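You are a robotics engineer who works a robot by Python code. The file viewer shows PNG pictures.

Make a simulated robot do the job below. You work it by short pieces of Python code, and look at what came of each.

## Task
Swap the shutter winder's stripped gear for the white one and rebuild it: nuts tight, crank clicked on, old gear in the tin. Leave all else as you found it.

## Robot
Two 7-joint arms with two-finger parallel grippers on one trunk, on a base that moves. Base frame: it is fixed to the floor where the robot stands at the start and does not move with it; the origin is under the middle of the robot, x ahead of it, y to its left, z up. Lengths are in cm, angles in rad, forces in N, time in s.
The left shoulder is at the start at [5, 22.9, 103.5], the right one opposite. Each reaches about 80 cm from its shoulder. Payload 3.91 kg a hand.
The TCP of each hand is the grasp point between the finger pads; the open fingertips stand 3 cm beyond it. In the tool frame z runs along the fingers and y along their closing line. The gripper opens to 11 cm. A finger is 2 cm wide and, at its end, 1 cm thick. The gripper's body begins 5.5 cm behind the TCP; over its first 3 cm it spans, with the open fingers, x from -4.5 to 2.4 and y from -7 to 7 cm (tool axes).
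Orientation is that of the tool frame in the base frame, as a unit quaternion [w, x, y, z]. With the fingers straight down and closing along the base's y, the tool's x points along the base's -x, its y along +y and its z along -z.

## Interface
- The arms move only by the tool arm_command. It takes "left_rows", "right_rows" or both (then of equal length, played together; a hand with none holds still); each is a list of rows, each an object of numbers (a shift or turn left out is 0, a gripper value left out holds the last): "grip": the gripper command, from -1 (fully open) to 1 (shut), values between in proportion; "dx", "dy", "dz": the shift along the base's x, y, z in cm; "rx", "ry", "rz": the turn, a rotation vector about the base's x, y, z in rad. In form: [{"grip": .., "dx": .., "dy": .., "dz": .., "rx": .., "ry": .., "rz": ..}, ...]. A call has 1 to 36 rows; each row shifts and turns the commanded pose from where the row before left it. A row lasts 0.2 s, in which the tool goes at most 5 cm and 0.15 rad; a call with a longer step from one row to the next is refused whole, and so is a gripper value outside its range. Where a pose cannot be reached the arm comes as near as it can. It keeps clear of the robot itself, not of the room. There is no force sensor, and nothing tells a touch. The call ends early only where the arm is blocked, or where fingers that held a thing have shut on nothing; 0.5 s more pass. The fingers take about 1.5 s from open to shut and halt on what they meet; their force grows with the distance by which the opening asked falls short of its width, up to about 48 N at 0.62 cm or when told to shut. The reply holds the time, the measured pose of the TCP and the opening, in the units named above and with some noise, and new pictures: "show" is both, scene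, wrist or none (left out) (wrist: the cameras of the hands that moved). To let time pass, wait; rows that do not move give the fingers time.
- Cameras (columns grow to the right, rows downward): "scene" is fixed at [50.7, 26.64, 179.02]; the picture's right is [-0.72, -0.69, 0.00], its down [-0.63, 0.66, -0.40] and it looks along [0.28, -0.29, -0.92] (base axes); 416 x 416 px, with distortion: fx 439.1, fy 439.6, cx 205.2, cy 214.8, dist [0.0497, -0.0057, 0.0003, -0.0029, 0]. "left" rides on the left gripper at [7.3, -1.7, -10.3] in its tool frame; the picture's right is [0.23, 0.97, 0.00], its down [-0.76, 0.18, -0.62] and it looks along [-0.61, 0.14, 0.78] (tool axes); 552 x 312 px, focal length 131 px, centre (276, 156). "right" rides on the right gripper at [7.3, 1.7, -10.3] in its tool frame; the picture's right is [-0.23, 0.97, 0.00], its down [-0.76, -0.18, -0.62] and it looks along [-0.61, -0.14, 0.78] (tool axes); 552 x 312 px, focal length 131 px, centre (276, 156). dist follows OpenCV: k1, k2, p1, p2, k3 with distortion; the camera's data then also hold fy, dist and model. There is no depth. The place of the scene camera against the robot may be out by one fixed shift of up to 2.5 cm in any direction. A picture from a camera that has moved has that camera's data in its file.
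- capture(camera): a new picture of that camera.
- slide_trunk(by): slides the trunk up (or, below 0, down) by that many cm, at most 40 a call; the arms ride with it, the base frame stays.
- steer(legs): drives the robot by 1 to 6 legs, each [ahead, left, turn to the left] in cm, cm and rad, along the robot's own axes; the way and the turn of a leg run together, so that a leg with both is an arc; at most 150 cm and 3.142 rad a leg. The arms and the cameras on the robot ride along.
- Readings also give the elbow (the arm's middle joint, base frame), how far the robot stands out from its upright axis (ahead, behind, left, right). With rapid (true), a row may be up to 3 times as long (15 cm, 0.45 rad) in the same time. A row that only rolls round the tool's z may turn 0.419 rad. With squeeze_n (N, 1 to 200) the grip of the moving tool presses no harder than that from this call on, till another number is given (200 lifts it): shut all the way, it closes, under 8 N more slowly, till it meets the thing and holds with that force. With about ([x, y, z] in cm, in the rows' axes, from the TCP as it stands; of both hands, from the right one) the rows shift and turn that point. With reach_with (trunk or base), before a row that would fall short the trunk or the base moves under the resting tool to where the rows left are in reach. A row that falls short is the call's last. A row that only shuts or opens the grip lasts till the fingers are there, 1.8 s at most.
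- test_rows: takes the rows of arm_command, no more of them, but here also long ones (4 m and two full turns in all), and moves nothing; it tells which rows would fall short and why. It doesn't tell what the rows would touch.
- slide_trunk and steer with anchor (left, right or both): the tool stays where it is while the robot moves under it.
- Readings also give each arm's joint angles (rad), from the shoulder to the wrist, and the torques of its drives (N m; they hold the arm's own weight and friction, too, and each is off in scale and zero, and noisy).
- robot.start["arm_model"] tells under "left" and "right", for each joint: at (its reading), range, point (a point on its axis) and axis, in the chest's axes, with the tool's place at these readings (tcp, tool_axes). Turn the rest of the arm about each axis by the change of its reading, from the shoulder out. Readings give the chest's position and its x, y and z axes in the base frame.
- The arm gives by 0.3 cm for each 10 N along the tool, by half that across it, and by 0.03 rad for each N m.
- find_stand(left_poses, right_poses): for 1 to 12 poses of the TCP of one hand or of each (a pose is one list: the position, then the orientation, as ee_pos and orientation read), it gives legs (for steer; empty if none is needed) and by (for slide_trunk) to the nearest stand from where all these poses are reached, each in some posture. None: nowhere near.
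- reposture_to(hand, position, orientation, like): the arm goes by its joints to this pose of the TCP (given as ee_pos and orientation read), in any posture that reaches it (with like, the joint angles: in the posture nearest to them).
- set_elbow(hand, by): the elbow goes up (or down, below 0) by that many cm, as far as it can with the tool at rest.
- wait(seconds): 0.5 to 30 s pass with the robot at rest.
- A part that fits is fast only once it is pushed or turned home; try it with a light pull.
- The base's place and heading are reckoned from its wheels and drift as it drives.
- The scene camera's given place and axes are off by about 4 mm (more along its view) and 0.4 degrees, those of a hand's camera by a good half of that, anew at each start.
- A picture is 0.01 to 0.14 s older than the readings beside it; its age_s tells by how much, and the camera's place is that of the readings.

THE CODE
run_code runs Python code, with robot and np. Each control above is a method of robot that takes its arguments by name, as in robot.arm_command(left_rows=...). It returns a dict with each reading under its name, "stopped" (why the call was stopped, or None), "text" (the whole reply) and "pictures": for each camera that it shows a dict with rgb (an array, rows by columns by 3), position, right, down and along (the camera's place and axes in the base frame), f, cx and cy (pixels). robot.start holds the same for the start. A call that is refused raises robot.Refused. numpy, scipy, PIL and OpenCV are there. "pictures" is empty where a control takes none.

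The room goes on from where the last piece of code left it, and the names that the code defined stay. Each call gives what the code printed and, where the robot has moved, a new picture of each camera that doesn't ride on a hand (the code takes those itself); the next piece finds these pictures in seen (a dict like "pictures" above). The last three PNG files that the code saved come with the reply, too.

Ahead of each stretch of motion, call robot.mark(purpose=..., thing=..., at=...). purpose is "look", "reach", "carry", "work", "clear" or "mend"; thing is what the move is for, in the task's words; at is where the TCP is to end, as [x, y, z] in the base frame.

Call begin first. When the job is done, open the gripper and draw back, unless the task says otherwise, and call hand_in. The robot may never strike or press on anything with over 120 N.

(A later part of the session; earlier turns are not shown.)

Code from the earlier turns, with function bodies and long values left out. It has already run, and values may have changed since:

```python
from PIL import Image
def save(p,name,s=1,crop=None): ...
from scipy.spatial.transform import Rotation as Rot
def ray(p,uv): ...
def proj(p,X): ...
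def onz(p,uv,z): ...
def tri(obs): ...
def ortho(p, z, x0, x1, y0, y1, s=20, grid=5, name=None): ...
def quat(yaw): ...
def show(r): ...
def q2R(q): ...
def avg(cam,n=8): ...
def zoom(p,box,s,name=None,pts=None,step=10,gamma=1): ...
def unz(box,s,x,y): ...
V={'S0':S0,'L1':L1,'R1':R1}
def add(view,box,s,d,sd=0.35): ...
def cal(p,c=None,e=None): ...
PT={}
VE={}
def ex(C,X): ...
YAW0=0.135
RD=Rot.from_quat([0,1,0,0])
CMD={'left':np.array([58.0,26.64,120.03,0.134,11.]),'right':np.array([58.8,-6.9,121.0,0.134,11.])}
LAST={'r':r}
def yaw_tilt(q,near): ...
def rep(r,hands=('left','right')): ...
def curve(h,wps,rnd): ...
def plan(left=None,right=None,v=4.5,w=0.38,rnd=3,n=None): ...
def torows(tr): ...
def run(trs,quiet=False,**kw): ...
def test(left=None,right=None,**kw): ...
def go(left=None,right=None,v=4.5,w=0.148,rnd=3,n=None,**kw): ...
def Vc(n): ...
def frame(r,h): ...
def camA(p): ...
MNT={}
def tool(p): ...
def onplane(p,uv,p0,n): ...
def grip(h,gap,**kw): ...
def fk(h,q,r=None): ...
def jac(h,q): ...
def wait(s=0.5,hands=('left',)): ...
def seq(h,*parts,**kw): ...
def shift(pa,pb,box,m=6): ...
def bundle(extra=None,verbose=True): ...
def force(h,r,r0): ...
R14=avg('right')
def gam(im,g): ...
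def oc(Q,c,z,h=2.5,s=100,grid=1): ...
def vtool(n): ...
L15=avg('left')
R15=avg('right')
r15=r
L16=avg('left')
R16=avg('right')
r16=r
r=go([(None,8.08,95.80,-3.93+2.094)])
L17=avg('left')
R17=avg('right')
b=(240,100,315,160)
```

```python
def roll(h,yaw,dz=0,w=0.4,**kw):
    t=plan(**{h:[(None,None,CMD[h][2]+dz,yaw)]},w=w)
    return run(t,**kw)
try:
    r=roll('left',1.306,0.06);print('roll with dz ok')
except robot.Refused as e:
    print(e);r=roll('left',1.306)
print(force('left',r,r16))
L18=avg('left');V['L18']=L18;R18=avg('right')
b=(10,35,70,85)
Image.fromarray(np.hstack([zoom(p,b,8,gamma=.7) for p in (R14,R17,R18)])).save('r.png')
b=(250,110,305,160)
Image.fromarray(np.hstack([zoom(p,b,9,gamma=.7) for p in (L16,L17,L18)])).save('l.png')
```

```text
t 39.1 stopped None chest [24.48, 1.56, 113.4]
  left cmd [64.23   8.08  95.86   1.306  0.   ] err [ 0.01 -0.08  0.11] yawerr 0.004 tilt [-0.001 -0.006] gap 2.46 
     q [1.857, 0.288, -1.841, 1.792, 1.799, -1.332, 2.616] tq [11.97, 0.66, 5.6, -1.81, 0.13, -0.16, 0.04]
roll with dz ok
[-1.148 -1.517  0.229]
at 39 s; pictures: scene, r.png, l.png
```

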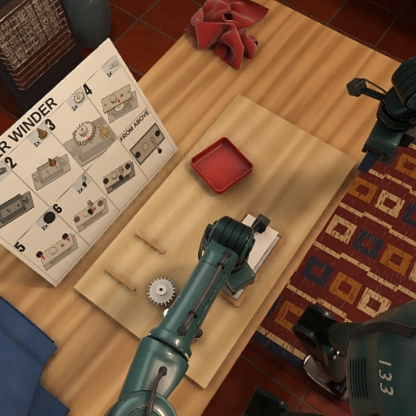

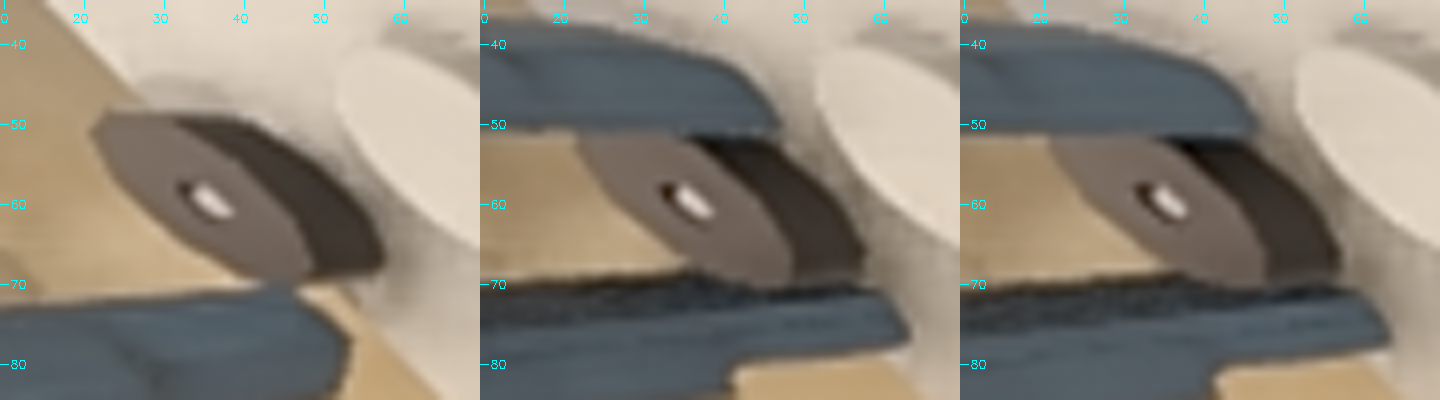

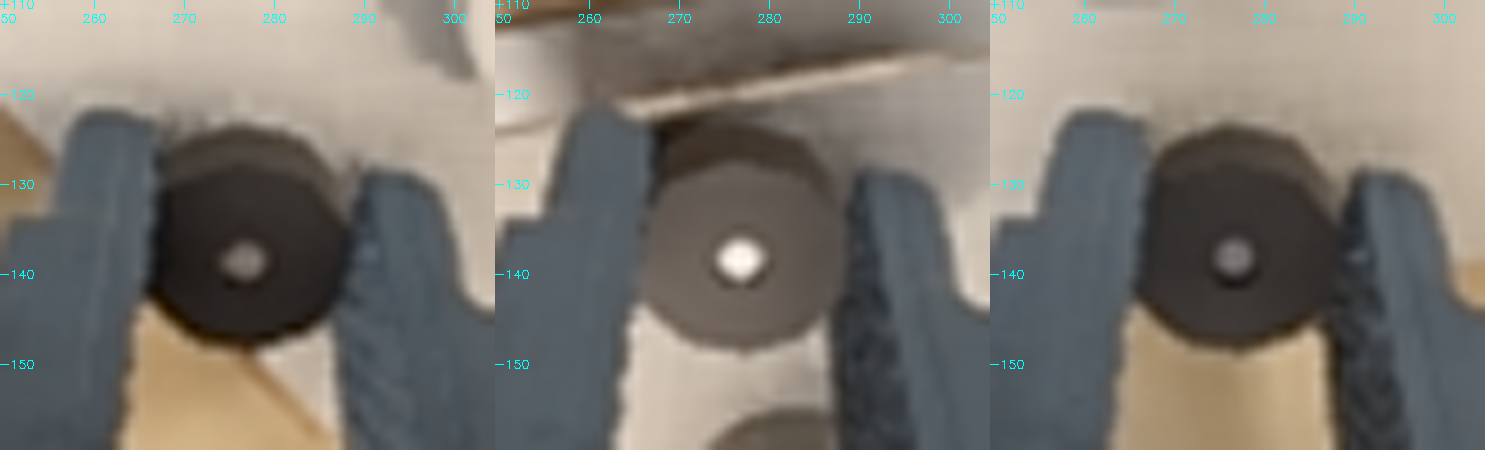

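```python
r18=LAST['r']
r=go([(None,None,96.15)]);print(force('left',r,r18))
L19=avg('left');R19=avg('right')
def nutview(Rs,Ls,br=(10,35,70,85),bl=(250,110,305,160)):
    Image.fromarray(np.hstack([zoom(p,br,8,gamma=.7) for p in Rs])).save('r.png')
    Image.fromarray(np.hstack([zoom(p,bl,9,gamma=.7) for p in Ls])).save('l.png')
nutview((R14,R18,R19),(L16,L18,L19))
print(shift(R18,R19,(42,54,60,68)),shift(R18,R19,(60,40,95,70)))
```

```text
t 39.4 stopped None chest [24.5, 1.57, 113.39]
  left cmd [64.23   8.08  96.15   1.306  0.   ] err [ 0.01 -0.08 -0.18] yawerr 0.001 tilt [-0.001 -0.006] gap 2.46 
     q [1.857, 0.288, -1.84, 1.792, 1.799, -1.332, 2.616] tq [13.79, 1.77, 7.47, -1.91, 0.05, -0.26, -0.02]
[ 0.131 -0.719 -5.975]
(array([0.125, 0.125]), 0.9984192252159119) (array([0.125, 0.125]), 0.9956915378570557)
at 39 s; pictures: scene, r.png, l.png
```

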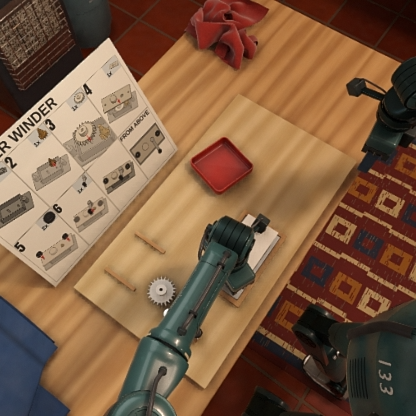

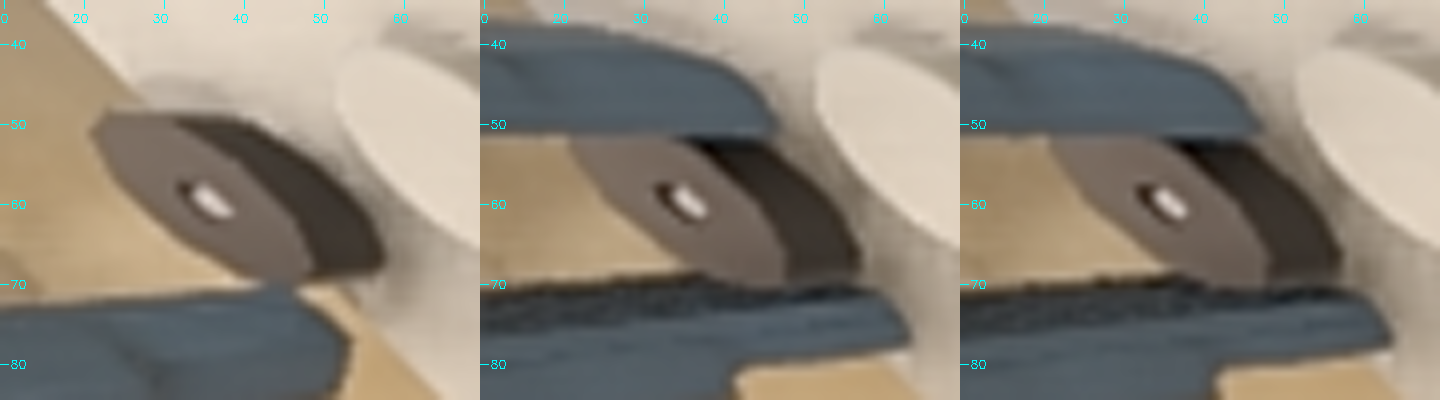

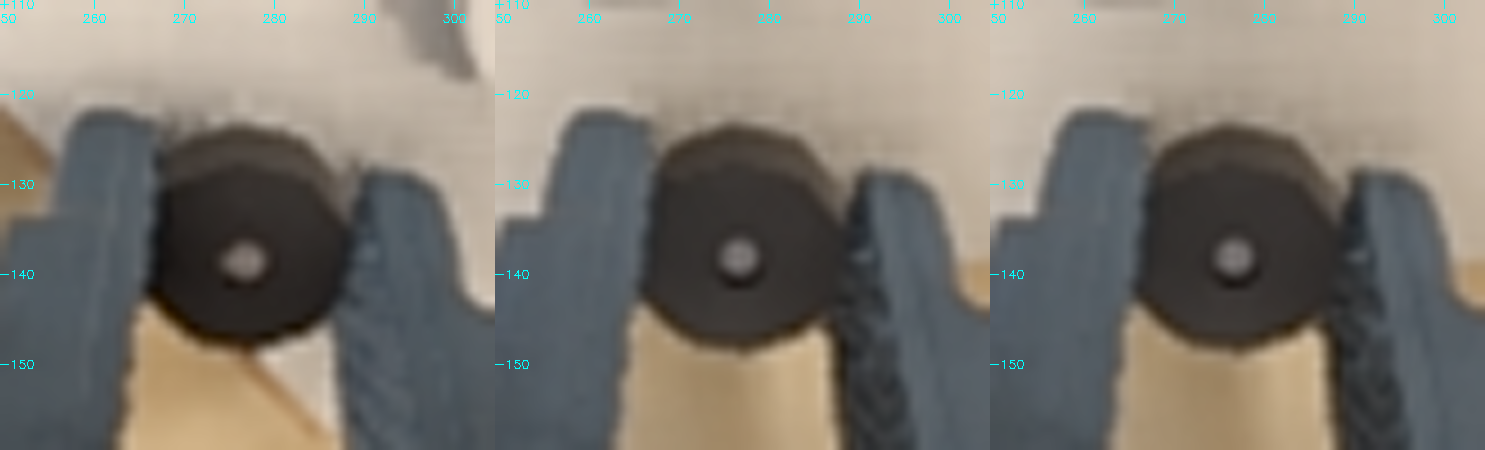

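```python
def stroke(h,ya,yb,za,zb,gap=3.4,**kw):
    r0=seq(h,('g',gap),('h',1),('m',[(None,None,za,ya)],dict(w=.41)),('g',0),('h',1),**kw)
    pa=avg(h,4)
    r1=seq(h,('m',[(None,None,zb,yb)],dict(w=.41)))
    return r0,r1,pa
robot.mark(purpose='work',thing='left nut',at=[64.2,8.08,96.2])
ra,r,La=stroke('left',-3.93,1.306,95.85,96.25);print(force('left',r,r18))
L20=avg('left');R20=avg('right')
nutview((R14,R19,R20),(L19,La,L20))
print(shift(R18,R20,(42,54,60,68)),shift(R18,R20,(60,40,95,70)))
```

```text
t 44.6 stopped None chest [24.49, 1.58, 113.37]
  left cmd [64.23  8.08 95.85 -3.93  0.  ] err [-0.17  0.04  0.07] yawerr 0.003 tilt [0.002 0.006] gap 2.53 
     q [1.653, 0.316, -1.614, 1.784, 1.648, -1.539, -2.599] tq [11.88, -0.38, 6.54, -0.51, 0.1, 0.17, 0.04]
t 47.8 stopped None chest [24.64, 1.75, 113.38]
  left cmd [64.23   8.08  96.25   1.306  0.   ] err [-0.03  0.02 -0.25] yawerr 0.004 tilt [0.002 0.001] gap 2.53 
     q [1.855, 0.288, -1.838, 1.787, 1.805, -1.34, 2.613] tq [14.09, 0.92, 8.44, -2.6, -0.09, 0.0, 0.04]
[-1.119  0.951 -7.021]
(array([-0.125,  0.375]), 0.9858731627464294) (array([0.25 , 0.375]), 0.9925242066383362)
at 48 s; pictures: scene, r.png, l.png
```

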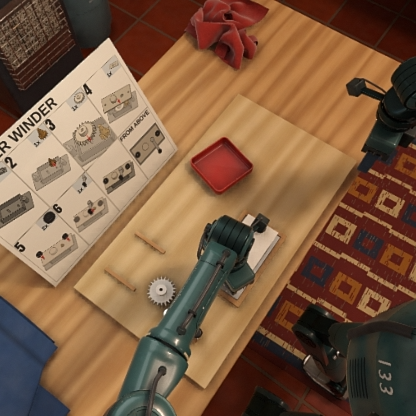

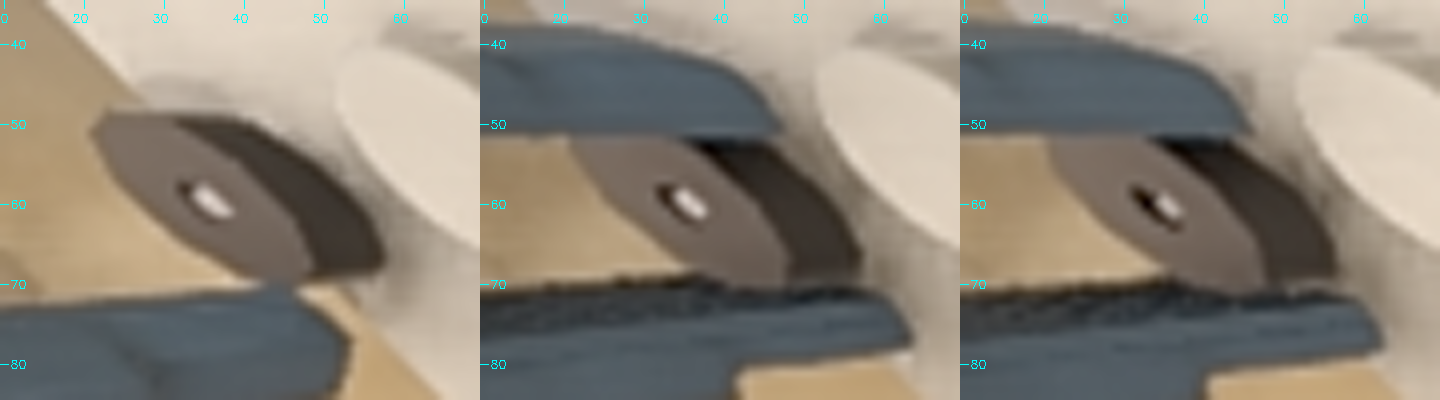

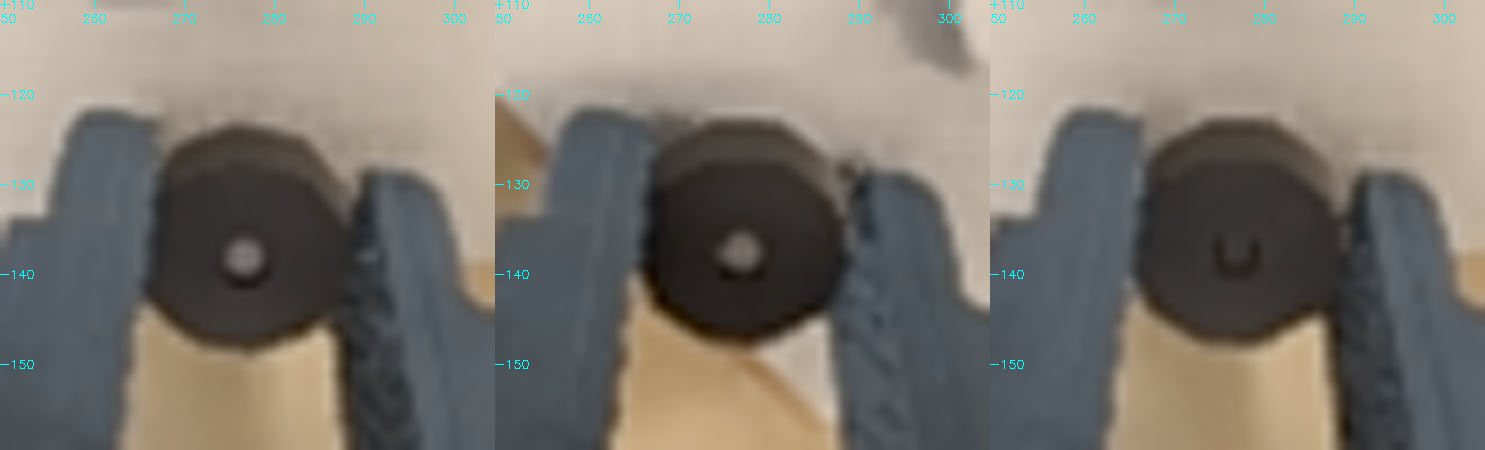

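```python
turnsL=2*5.236
ra,r,La=stroke('left',-4.14,1.515,95.88,96.33);turnsL+=5.655;print(force('left',r,r18))
L21=avg('left');R21=avg('right')
nutview((R14,R20,R21),(L20,La,L21))
print(shift(R18,R21,(42,54,60,68)),shift(R18,R21,(60,40,95,70)))
```

```text
t 52.8 stopped None chest [24.59, 1.74, 113.36]
  left cmd [64.23  8.08 95.88 -4.14  0.  ] err [ 0.03 -0.01 -0.06] yawerr 0.004 tilt [ 0.005 -0.003] gap 2.5 
     q [1.648, 0.314, -1.613, 1.784, 1.637, -1.541, -2.803] tq [12.05, 0.79, 6.52, -1.27, -0.18, 0.06, 0.09]
t 56.4 stopped None chest [24.65, 1.73, 113.4]
  left cmd [64.23   8.08  96.33   1.515  0.   ] err [-0.09  0.02 -0.33] yawerr -0.001 tilt [ 0.004 -0.004] gap 2.5 
     q [1.868, 0.283, -1.85, 1.789, 1.806, -1.328, 2.82] tq [14.15, 2.39, 8.58, -2.8, 0.21, -0.24, 0.02]
[ 0.034 -0.578 -8.752]
(array([-2.125,  0.   ]), 0.9457134008407593) (array([-0.625,  0.125]), 0.991483211517334)
at 56 s; pictures: scene, r.png, l.png
```

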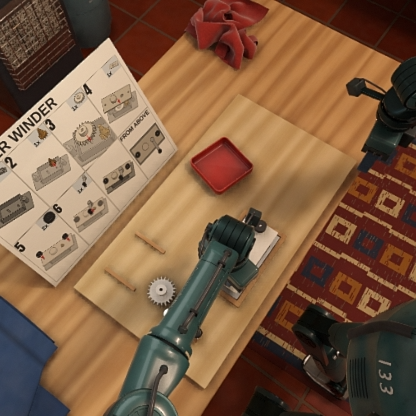

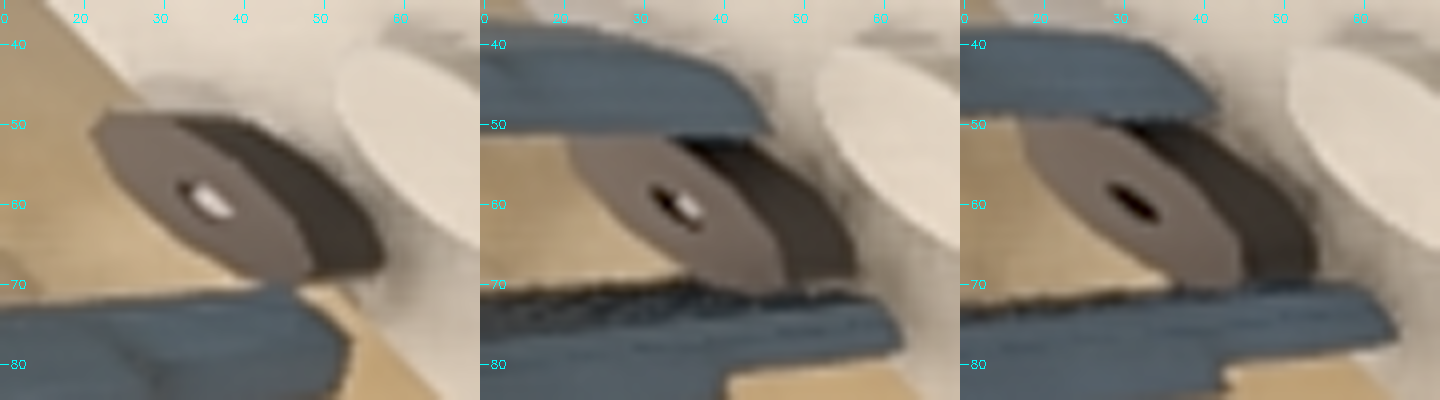

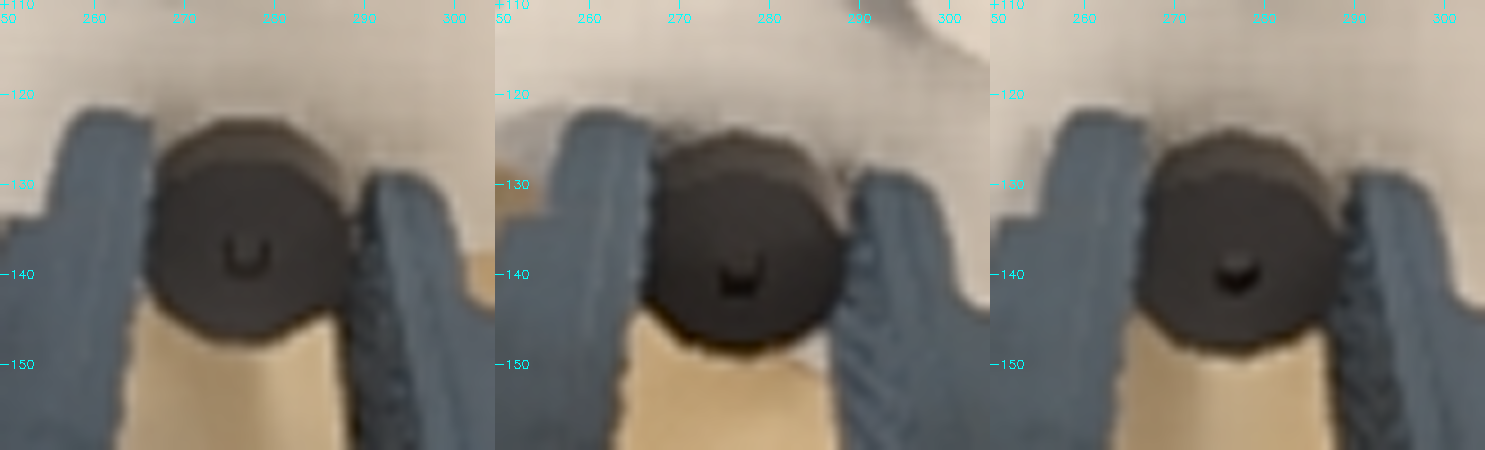

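```python
za=95.88
for i in range(3):
    za+=0.1
    ra,r,La=stroke('left',-4.14,1.515,za,za+0.4);turnsL+=5.655
    F=force('left',r,r18);print('turns',turnsL/6.283,F,'rise',r['left_ee_pos'][2]-ra['left_ee_pos'][2])
    R22=avg('right');print(shift(R21,R22,(40,54,58,68)),shift(R21,R22,(60,40,95,70)))
    if F[2]>-4.5: break
L22=avg('left')
nutview((R14,R21,R22),(L21,La,L22))
```

```text
t 61.5 stopped None chest [24.55, 1.61, 113.4]
  left cmd [64.23  8.08 95.98 -4.14  0.  ] err [ 0.   -0.01 -0.09] yawerr 0.001 tilt [0.004 0.003] gap 2.5 
     q [1.66, 0.314, -1.621, 1.784, 1.651, -1.534, -2.806] tq [11.72, -0.88, 6.33, -0.46, 0.49, 0.21, 0.07]
t 64.9 stopped None chest [24.6, 1.64, 113.47]
  left cmd [64.23   8.08  96.38   1.515  0.   ] err [-0.08 -0.01 -0.31] yawerr 0.005 tilt [ 0.006 -0.   ] gap 2.5 
     q [1.862, 0.283, -1.84, 1.785, 1.81, -1.342, 2.822] tq [14.19, 1.44, 8.9, -2.45, 0.21, 0.33, 0.06]
turns 3.466815215661308 [-0.462  2.294 -7.887] rise 0.1799999999999926
(array([0.25, 0.5 ]), 0.9850614666938782) (array([0.625, 0.375]), 0.9931509494781494)
t 70.0 stopped None chest [24.68, 1.64, 113.5]
  left cmd [64.23  8.08 96.08 -4.14  0.  ] err [-0.01 -0.12  0.03] yawerr 0.004 tilt [ 0.004 -0.   ] gap 2.5 
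     q [1.656, 0.312, -1.611, 1.782, 1.646, -1.545, -2.801] tq [12.17, -0.37, 6.38, -0.82, 0.17, 0.1, 0.08]
t 73.5 stopped None chest [24.59, 1.62, 113.52]
  left cmd [64.23   8.08  96.48   1.515  0.   ] err [-0.07 -0.15 -0.02] yawerr 0.005 tilt [-0.003  0.   ] gap 2.5 
     q [1.862, 0.29, -1.831, 1.787, 1.812, -1.342, 2.82] tq [12.6, 1.45, 5.06, -2.48, -0.33, -0.68, 0.09]
turns 4.366862963552443 [-1.488 -2.997 -0.621] rise 0.3499999999999943
(array([-3.25,  0.5 ]), 0.9325796961784363) (array([ 0.625, -0.25 ]), 0.984990119934082)
at 73 s; pictures: scene, r.png, l.png
```

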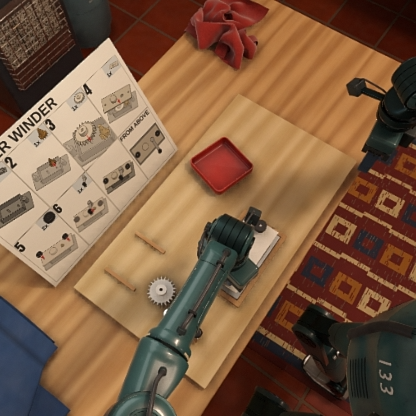

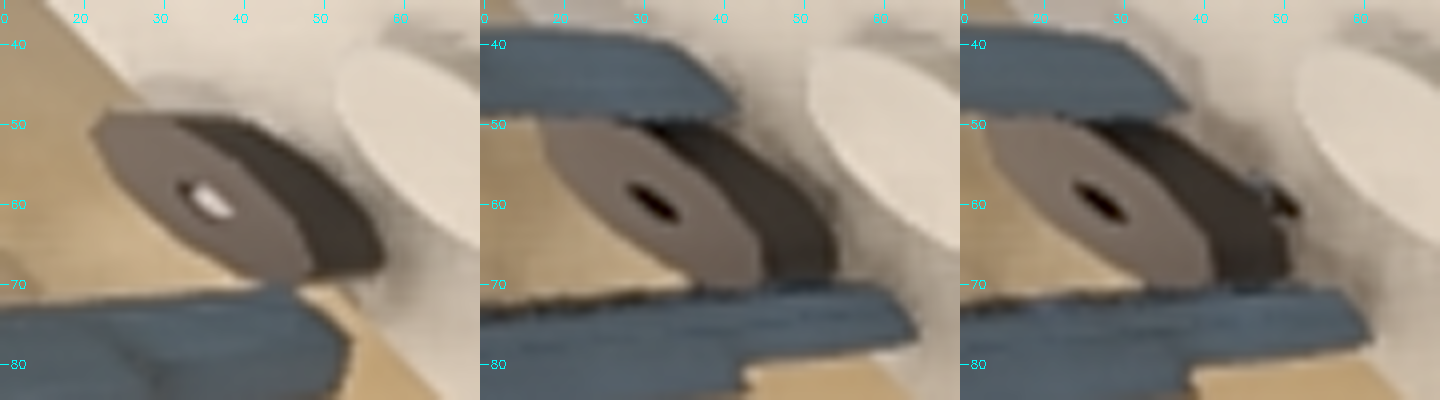

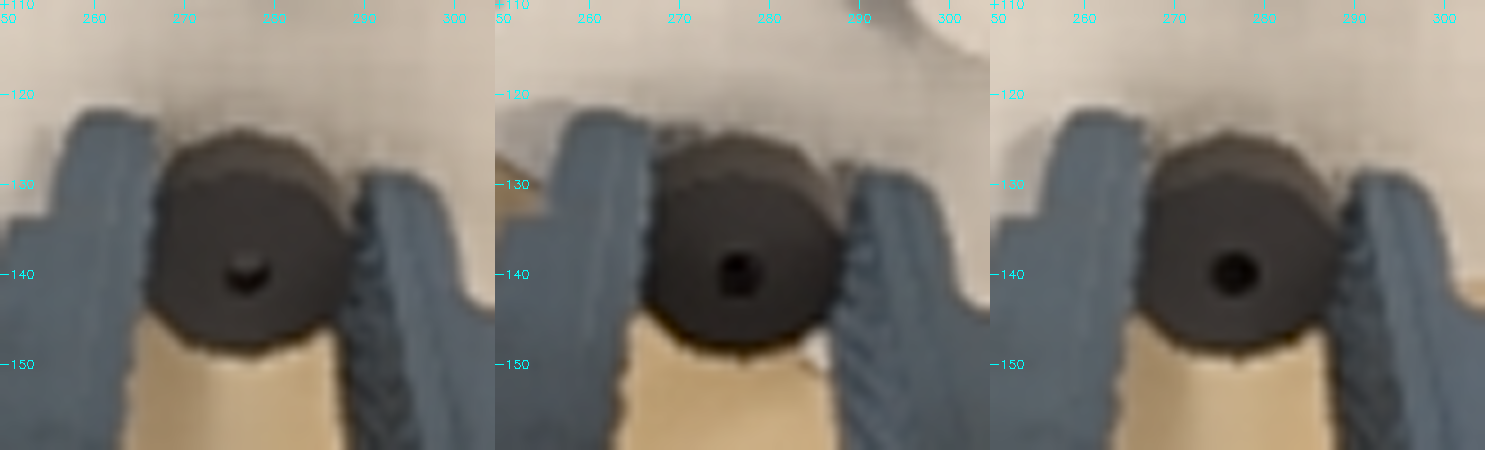

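```python
NUTL=np.array([63.3,15.2])
robot.mark(purpose='carry',thing='left nut',at=[63.3,15.2,92.2])
r=go([(64.2,8.08,98.3)],v=.8);print(force('left',r,r18))
L23=avg('left');R23=avg('right');V['R23']=R23;V['L23']=L23
print(shift(L22,L23,(268,126,287,148)))
zoom(R23,(0,0,190,125),8,'r.png');zoom(L23,(180,20,400,180),7,'l.png')
```

```text
t 74.5 stopped None chest [24.59, 1.65, 113.52]
  left cmd [64.2    8.08  98.3    1.515  0.   ] err [-0.05 -0.1  -0.12] yawerr 0.003 tilt [ 0.003 -0.003] gap 2.5 
     q [1.888, 0.291, -1.803, 1.778, 1.843, -1.381, 2.81] tq [11.79, 0.2, 6.2, -2.42, 0.06, -0.04, 0.01]
[-0.797  0.89  -0.366]
(array([0.25 , 0.125]), 0.9565501809120178)
at 75 s; pictures: scene, r.png, l.png
```

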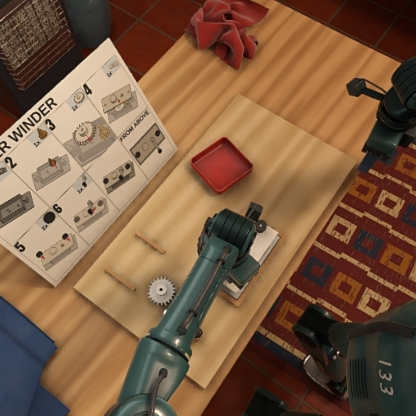

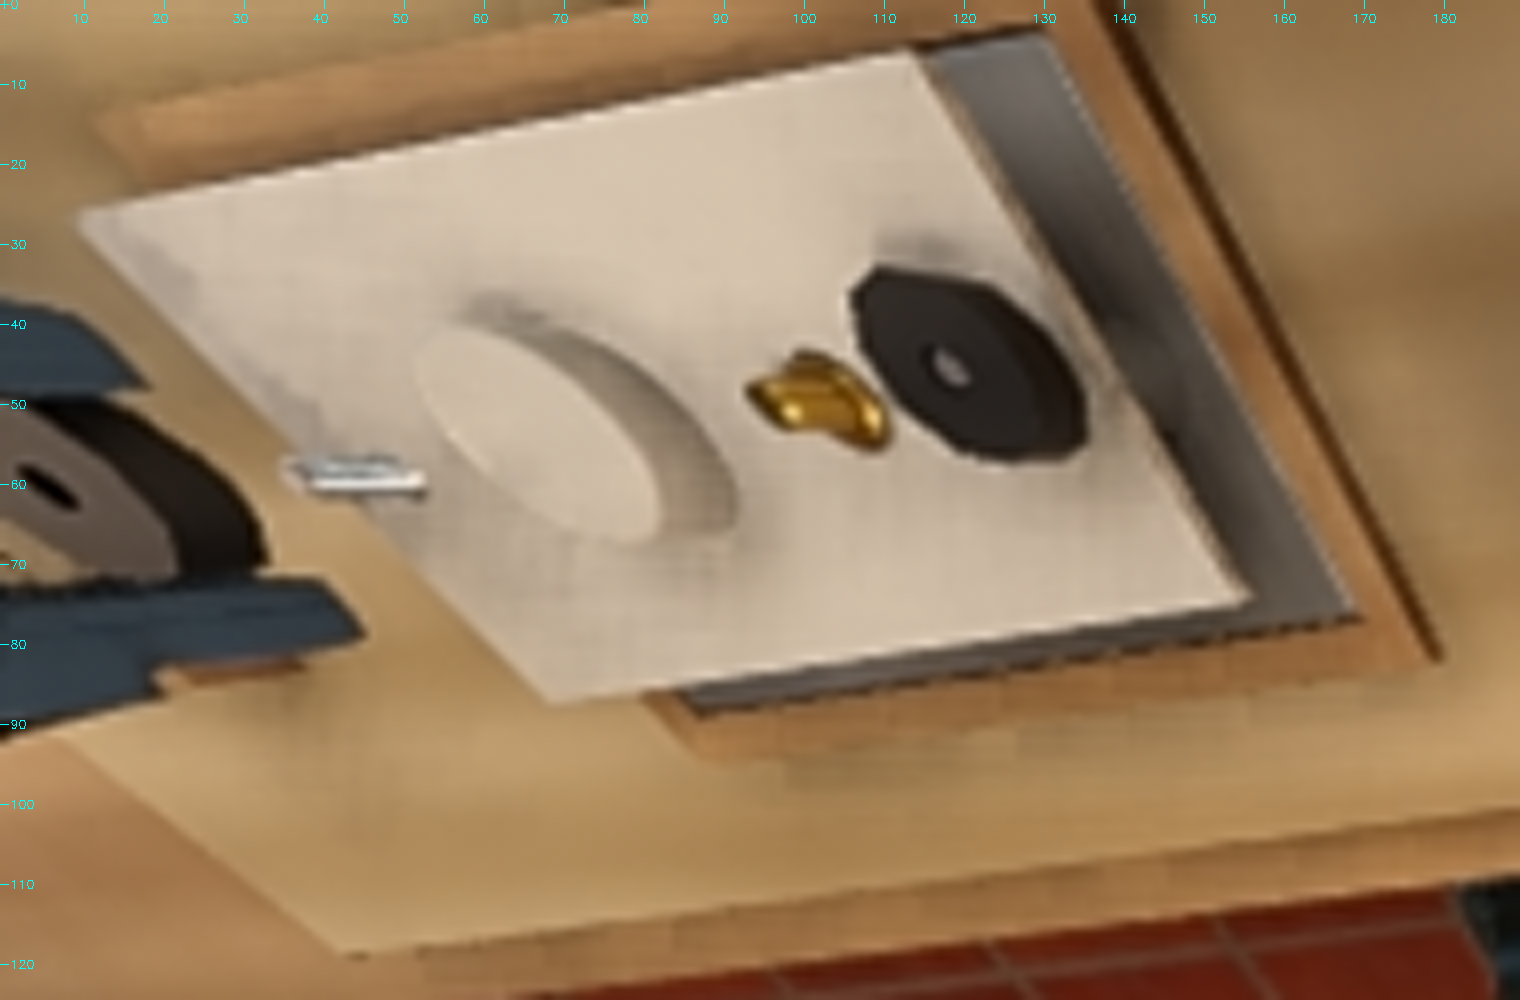

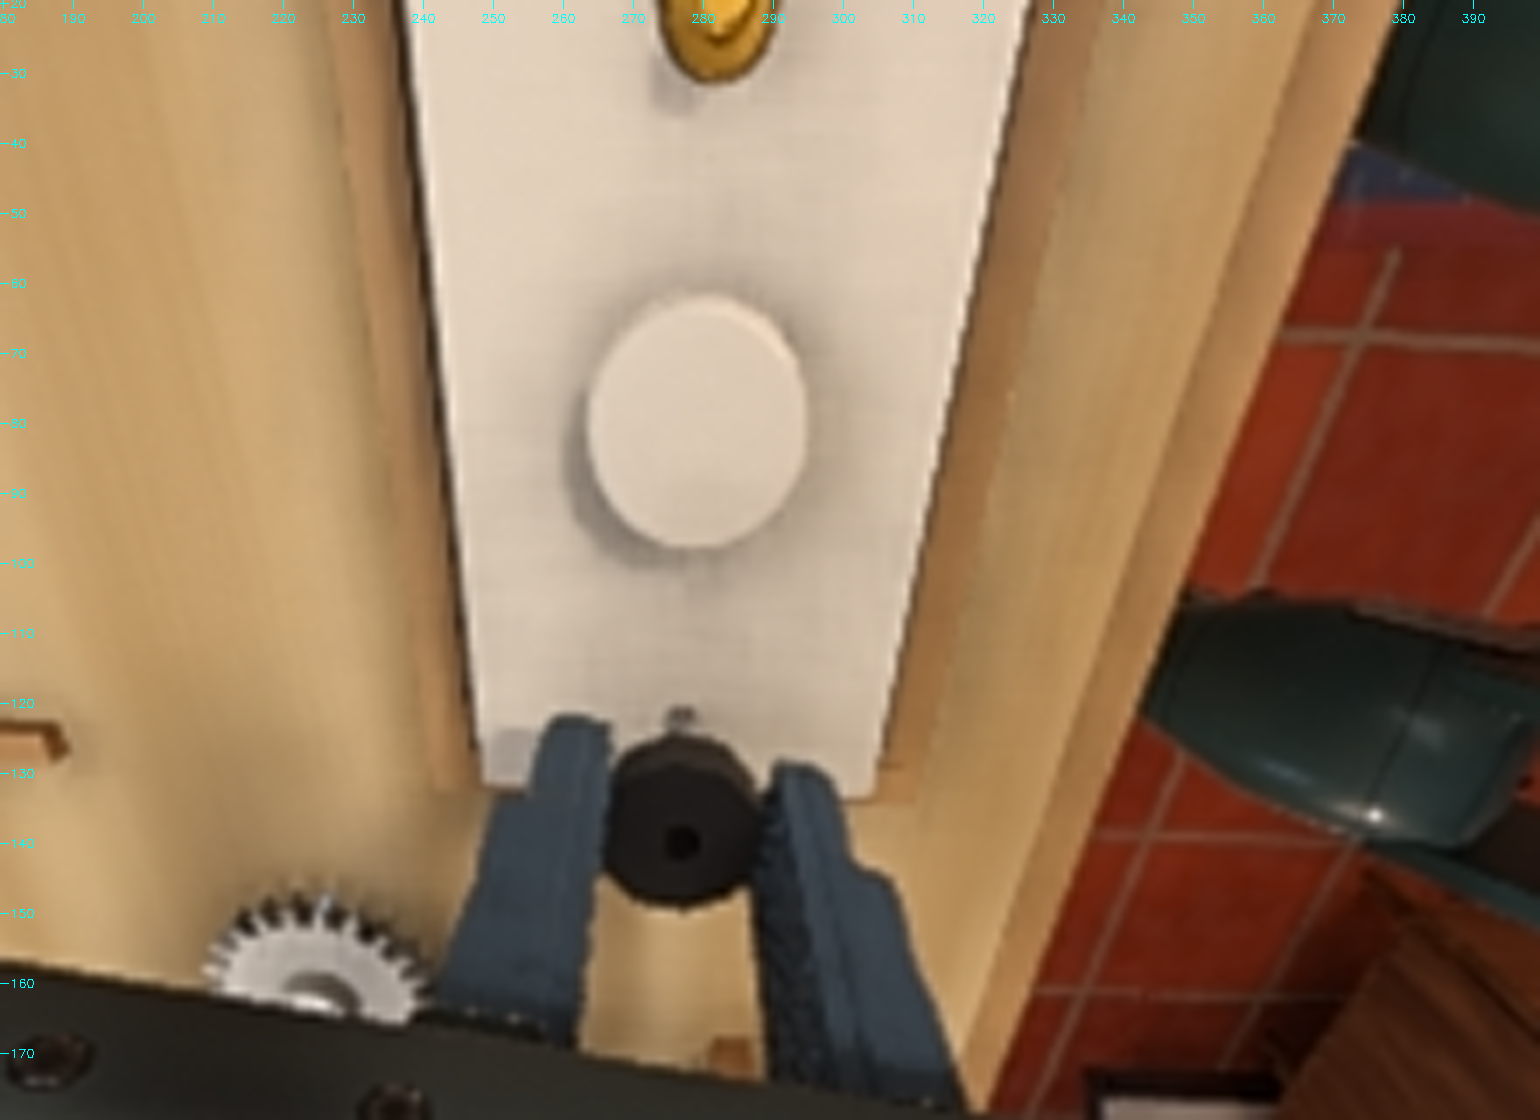

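```python
r=go([(63.3,15.2,98.3),(63.3,15.2,92.7)],v=2.5,rnd=2.5);r0=r
r=go([(None,None,92.25)],v=.25);print(force('left',r,r0))
L24=avg('left');V['L24']=L24;print(shift(L23,L24,(268,126,287,148)))
zoom(L24,(180,20,400,180),7,'l.png')
```

```text
t 76.1 stopped None chest [24.59, 1.65, 113.53]
  left cmd [63.3   15.2   92.7    1.515  0.   ] err [-0.31 -0.03 -0.13] yawerr 0.001 tilt [ 0.003 -0.003] gap 2.5 
     q [1.82, 0.503, -1.915, 1.937, 1.698, -1.29, 2.759] tq [11.35, 0.12, 5.9, -1.15, 0.03, 0.1, 0.08]
t 76.9 stopped None chest [24.57, 1.65, 113.54]
  left cmd [63.3   15.2   92.25   1.515  0.   ] err [-0.06  0.02  0.09] yawerr 0.002 tilt [0. 0.] gap 2.5 
     q [1.812, 0.501, -1.918, 1.93, 1.693, -1.285, 2.758] tq [9.89, 0.36, 4.78, -1.52, -0.25, 0.14, -0.03]
[-1.537 -0.297  4.604]
(array([ 0.  , -0.25]), 0.8848309516906738)
at 77 s; pictures: scene, l.png
```

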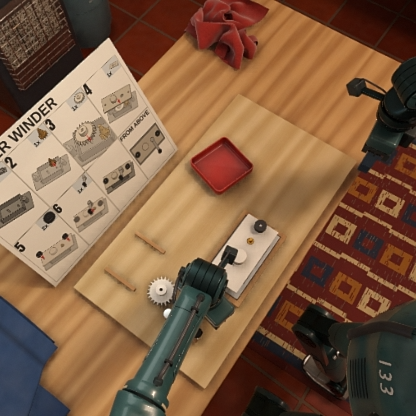

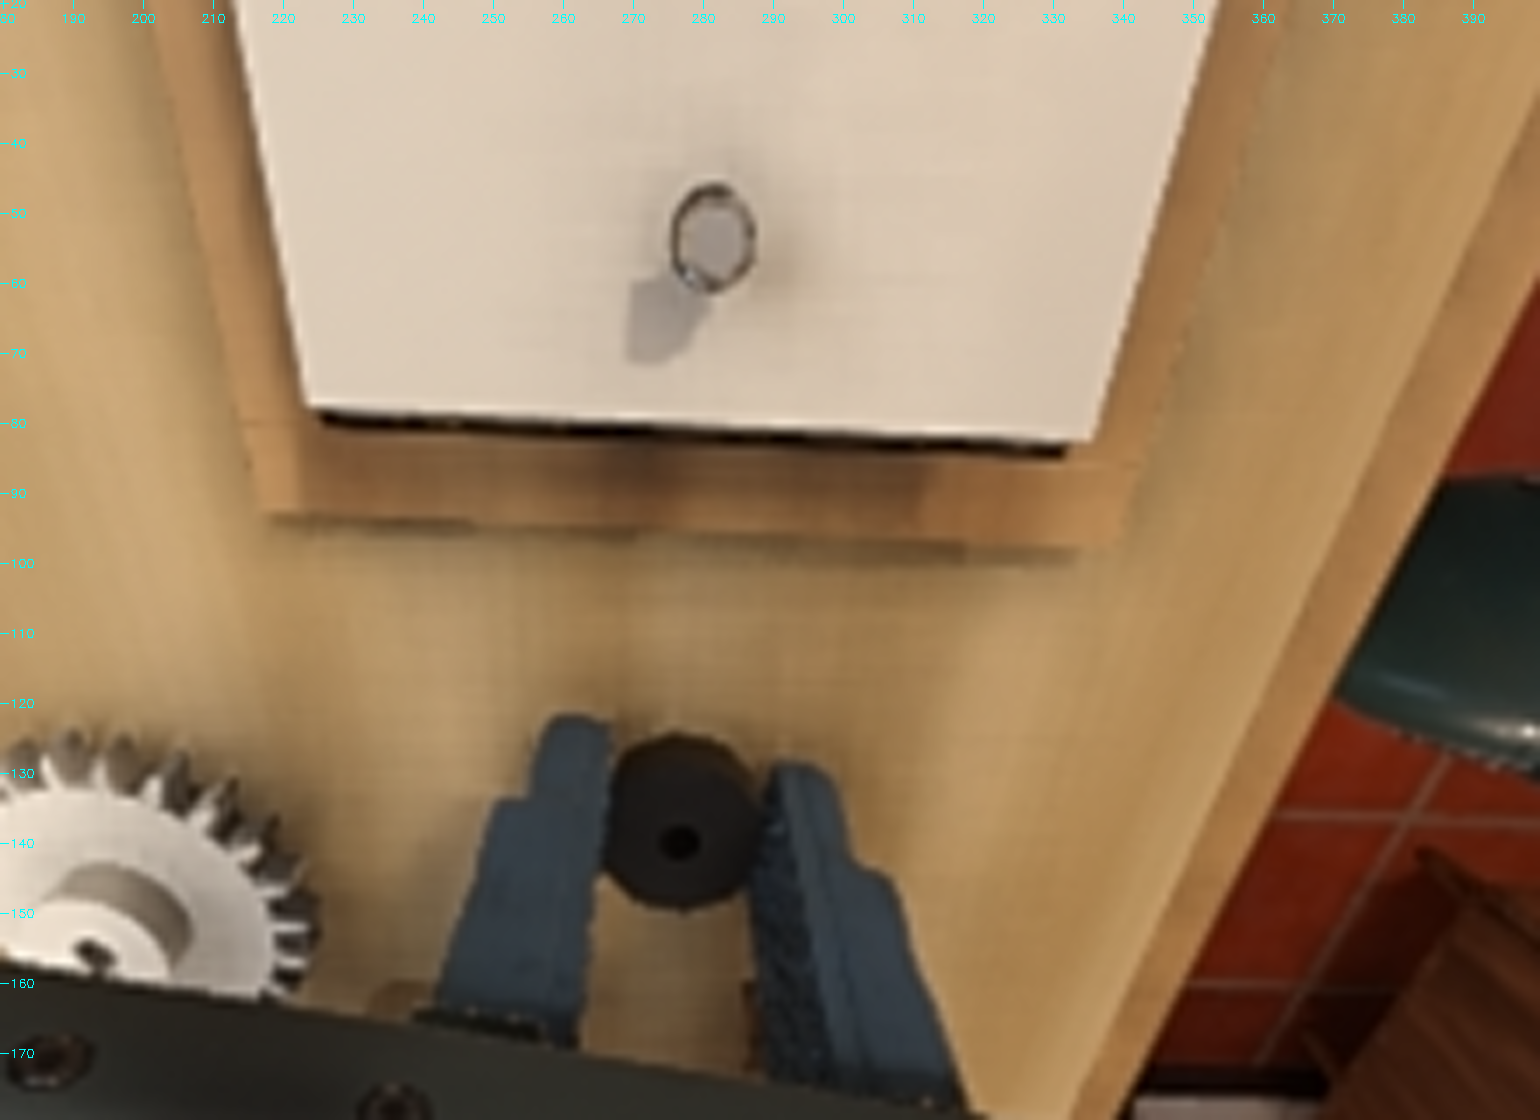

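```python
NUTLTCP=np.array([63.25,15.21,92.35])
def virt(h,pos,yaw):
    M=(Rot.from_euler('z',yaw)*RD).as_matrix();t,Rm=MNT[h];A=M@Rm
    return dict(position=np.array(pos)+M@t,right=A[:,0],down=A[:,1],along=A[:,2],f=131.4,cx=275.5,cy=155.5)
for pos,yaw in [((62,21,103),YAW0),((64,21,103),YAW0),((64,21,101),0.0)]:
    print(pos,proj(virt('left',pos,yaw),[PT['studR'],PT['studR']+[0,0,3],PT['knob'],PT['studL']]).ravel())
robot.mark(purpose='clear',thing='left nut',at=[62,21,103])
r=seq('left',('g',3.6),('h',1))
L25=avg('left');V['L25']=L25;print(shift(L24,L25,(270,130,284,146)))
robot.mark(purpose='reach',thing='right nut',at=[65.9,-4.98,95.75])
Lw=[(63.3,15.2,98,1.4,3.6),(62,21,103,YAW0,4.4)]
Rw=[(65.9,-4.98,102.5,-3.9,3.6),(65.9,-4.98,98.3,-4.0,3.6)]
test(Lw,Rw,w=.148)
r=go(Lw,Rw,v=3.5,rnd=2.5);print(r['text'])
L26=avg('left');V['L26']=L26;R26=avg('right');V['R26']=R26
zoom(R26,(170,20,390,180),7,'r.png');zoom(L26,(0,0,300,170),5,'l.png')
```

```text
(62, 21, 103) [ 70.354  70.151  36.188  73.382 144.344  86.643 183.425  96.019]
(64, 21, 103) [ 60.821  51.062  21.845  51.119 140.764  70.215 182.621  80.791]
(64, 21, 101) [ 62.118  87.397  25.02   93.768 135.141  94.207 175.88   98.633]
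t 77.7 stopped None chest [24.59, 1.65, 113.53]
  left cmd [63.3   15.2   92.25   1.515  3.6  ] err [-0.19  0.13 -0.01] yawerr 0.002 tilt [-0.    -0.003] gap 3.57 
     q [1.812, 0.501, -1.918, 1.93, 1.689, -1.283, 2.758] tq [11.23, -0.63, 5.84, -1.13, 0.08, 0.0, 0.04]
(array([0. , 0.5]), 0.9697068929672241)
11 rows every row is in reach
t 80.5 stopped None chest [24.59, 1.65, 113.53]
  left cmd [ 62.     21.    103.      0.135   4.4  ] err [-0.01 -0.2   0.06] yawerr 0.003 tilt [-0.002 -0.002] gap 4.48 
     q [1.93, 0.721, -1.707, 1.986, 1.855, -1.557, 1.25] tq [10.96, -1.42, 5.68, -2.08, 0.09, 0.0, 0.03]
  right cmd [65.9  -4.98 98.3  -4.    3.6 ] err [ 0.08  0.12 -0.02] yawerr -0.002 tilt [-0.001 -0.002] gap 3.51 
     q [2.096, 0.576, -2.059, 1.974, -1.227, 1.25, 2.229] tq [11.12, -0.27, 6.09, -1.56, -0.02, 0.07, -0.03]
t: 80.5
left_ee_pos: [61.99, 20.8, 103.06]
left_orientation: [0.001, -0.069, 0.998, -0.001]
left_finger_gap: 4.48
left_joint angles: [1.93, 0.721, -1.707, 1.986, 1.855, -1.557, 1.25]
left_joint torques: [10.96, -1.42, 5.68, -2.08, 0.09, 0.0, 0.03]
left_elbow: [46.68, 46.89, 121.76]
right_ee_pos: [65.98, -4.86, 98.28]
right_orientation: [0.0, 0.909, -0.417, 0.001]
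right_finger_gap: 3.51
right_joint angles: [2.096, 0.576, -2.059, 1.974, -1.227, 1.25, 2.229]
right_joint torques: [11.12, -0.27, 6.09, -1.56, -0.02, 0.07, -0.03]
right_elbow: [58.27, -32.7, 126.41]
left joints allow a turn about the tool's z of: [4.189, -1.745]
right joints allow a turn about the tool's z of: [1.047, -5.236]
trunk travel left (down, up): [-35.4, 14.9]
robot x, y, heading: [24.34, 1.78, 0.135]
stands out: [46.1, 29.5, 48.1, 45.2]
chest position: [24.59, 1.65, 113.53]
chest axes: [[0.991, 0.1336, 0.0], [-0.1336, 0.991, 0.0001], [0.0, -0.0001, 1.0]]
at 80 s; pictures: scene, r.png, l.png
```

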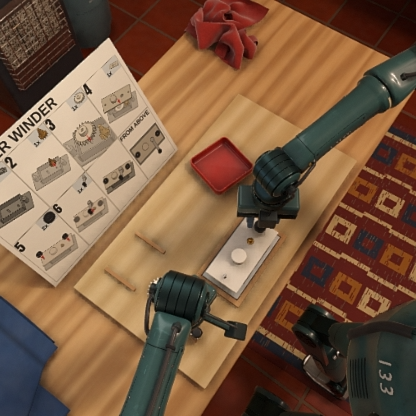

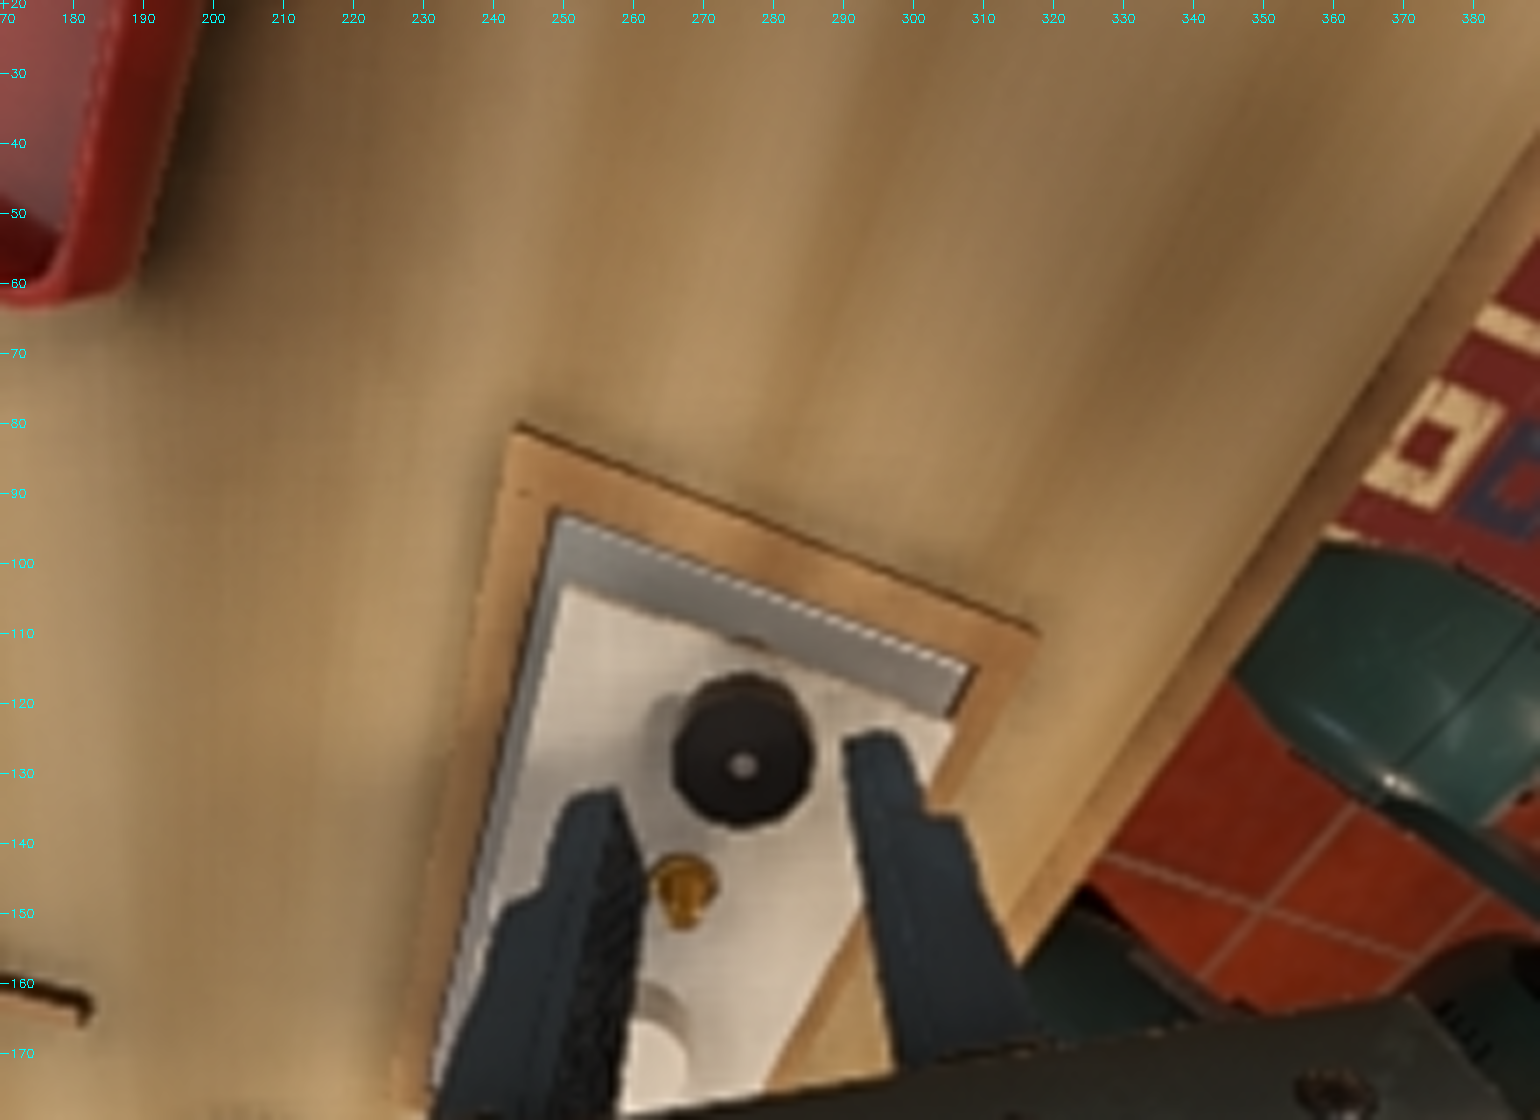

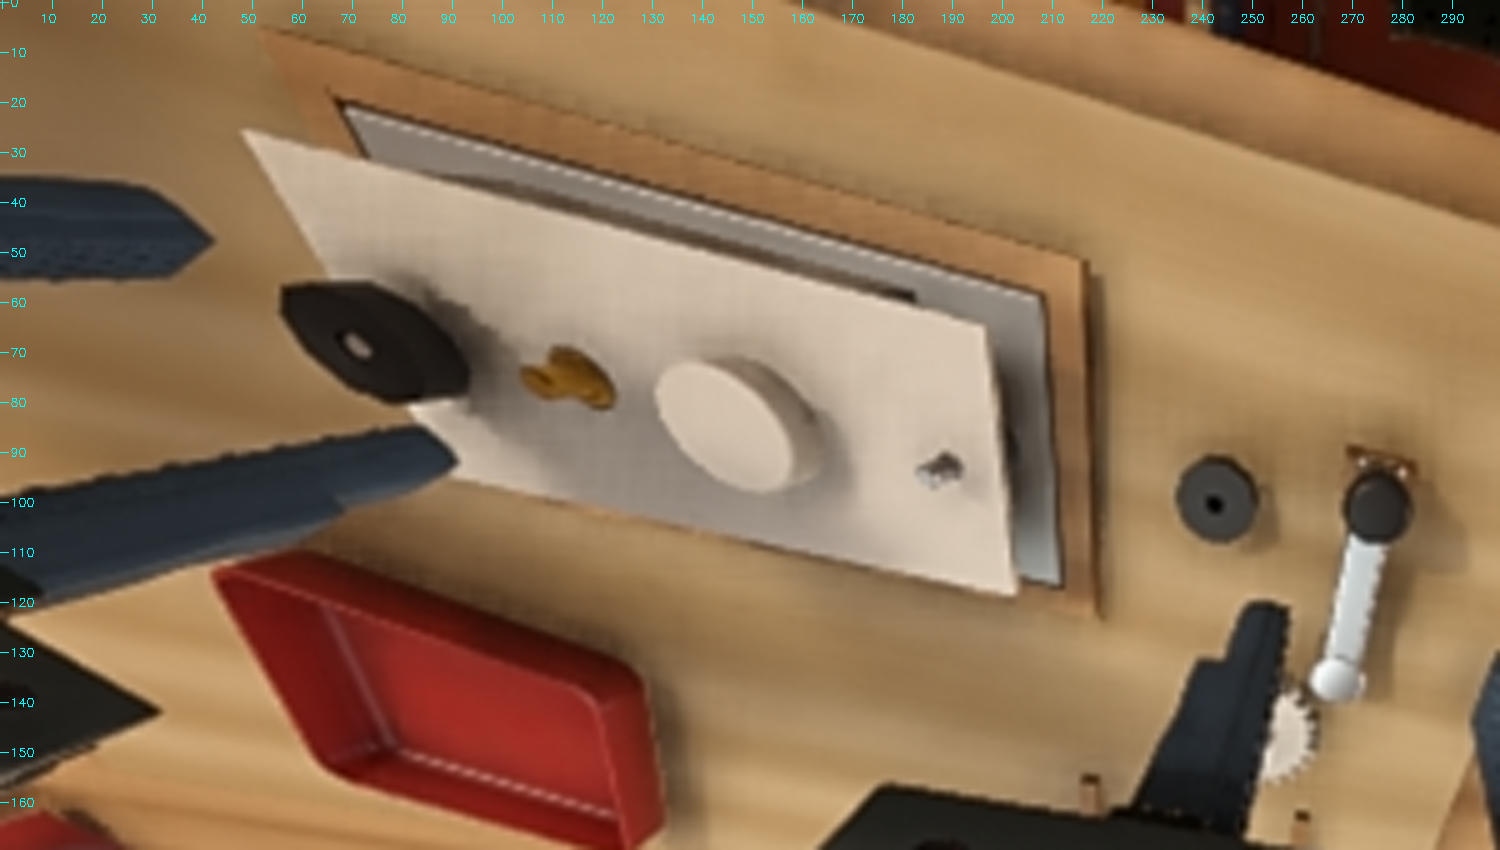

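```python
add('R26',(170,20),7,dict(studR=(743,765),cFR=(565,586),cNR=(953,727),bFR=(558,515),bNR=(968,670),shaft=(683,916,.6)))
add('L26',(0,0),5,dict(studR=(358,346),cNR=(241,129),cNL=(983,326),cFL=(1016,595),bNR=(346,108),bNL=(1041,298),bFL=(1060,584),knob=(724,427),shaft=(538,381,.8)),sd=.45)
add('L24',(180,20),7,dict(studL=(716,241,.5),cFL=(308,405),cNL=(1092,441),gear=(93,956)))
bundle(ex,['hub','shaft','studL','studR','knob','gear','B1','cNL'])
print(vtool('R26'))
Image.fromarray(np.hstack([gam(oc(Vc('R26'),PT['studR'],93.85,2,150),.6),gam(oc(Vc('L10'),PT['studR'],93.85,2,150),.6)])).save('n.png')
```

```text
cost 57.575071497490285 236
scene [-0.933  0.828 -1.415 -0.002  0.003  0.011] [0.462 0.46  0.27  0.005 0.005 0.003]
left [-0.08   0.097  0.182  0.001 -0.002  0.005] [0.046 0.108 0.129 0.002 0.002 0.002]
right [-0.005 -0.098 -0.175  0.003 -0.001  0.002] [0.061 0.118 0.137 0.003 0.002 0.002]
hub [65.223 -1.361 95.27 ] [0.053 0.044 0.179]
shaft [65.352 -1.237 93.596] [0.045 0.049 0.171]
studL [64.237  8.082 93.778] [0.04  0.04  0.164]
studR [65.93  -4.972 93.781] [0.04  0.04  0.164]
knob [64.861  3.109 93.667] [0.043 0.041 0.169]
gear [72.183 18.635 91.033] [0.058 0.059 0.175]
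B1 [52.953 26.097 88.91 ] [0.071 0.107 0.189]
cNL [60.263  8.986 92.374] [0.041 0.04  0.163]
  big L1 B4 [-1.689 -0.209]
  big L14 knob [0.312 0.861]
(array([65.884, -4.821, 98.355]), array([[ 0.652, -0.758,  0.003],
       [-0.758, -0.652, -0.   ],
       [ 0.002, -0.002, -1.   ]]))
at 80 s; pictures: n.png
```

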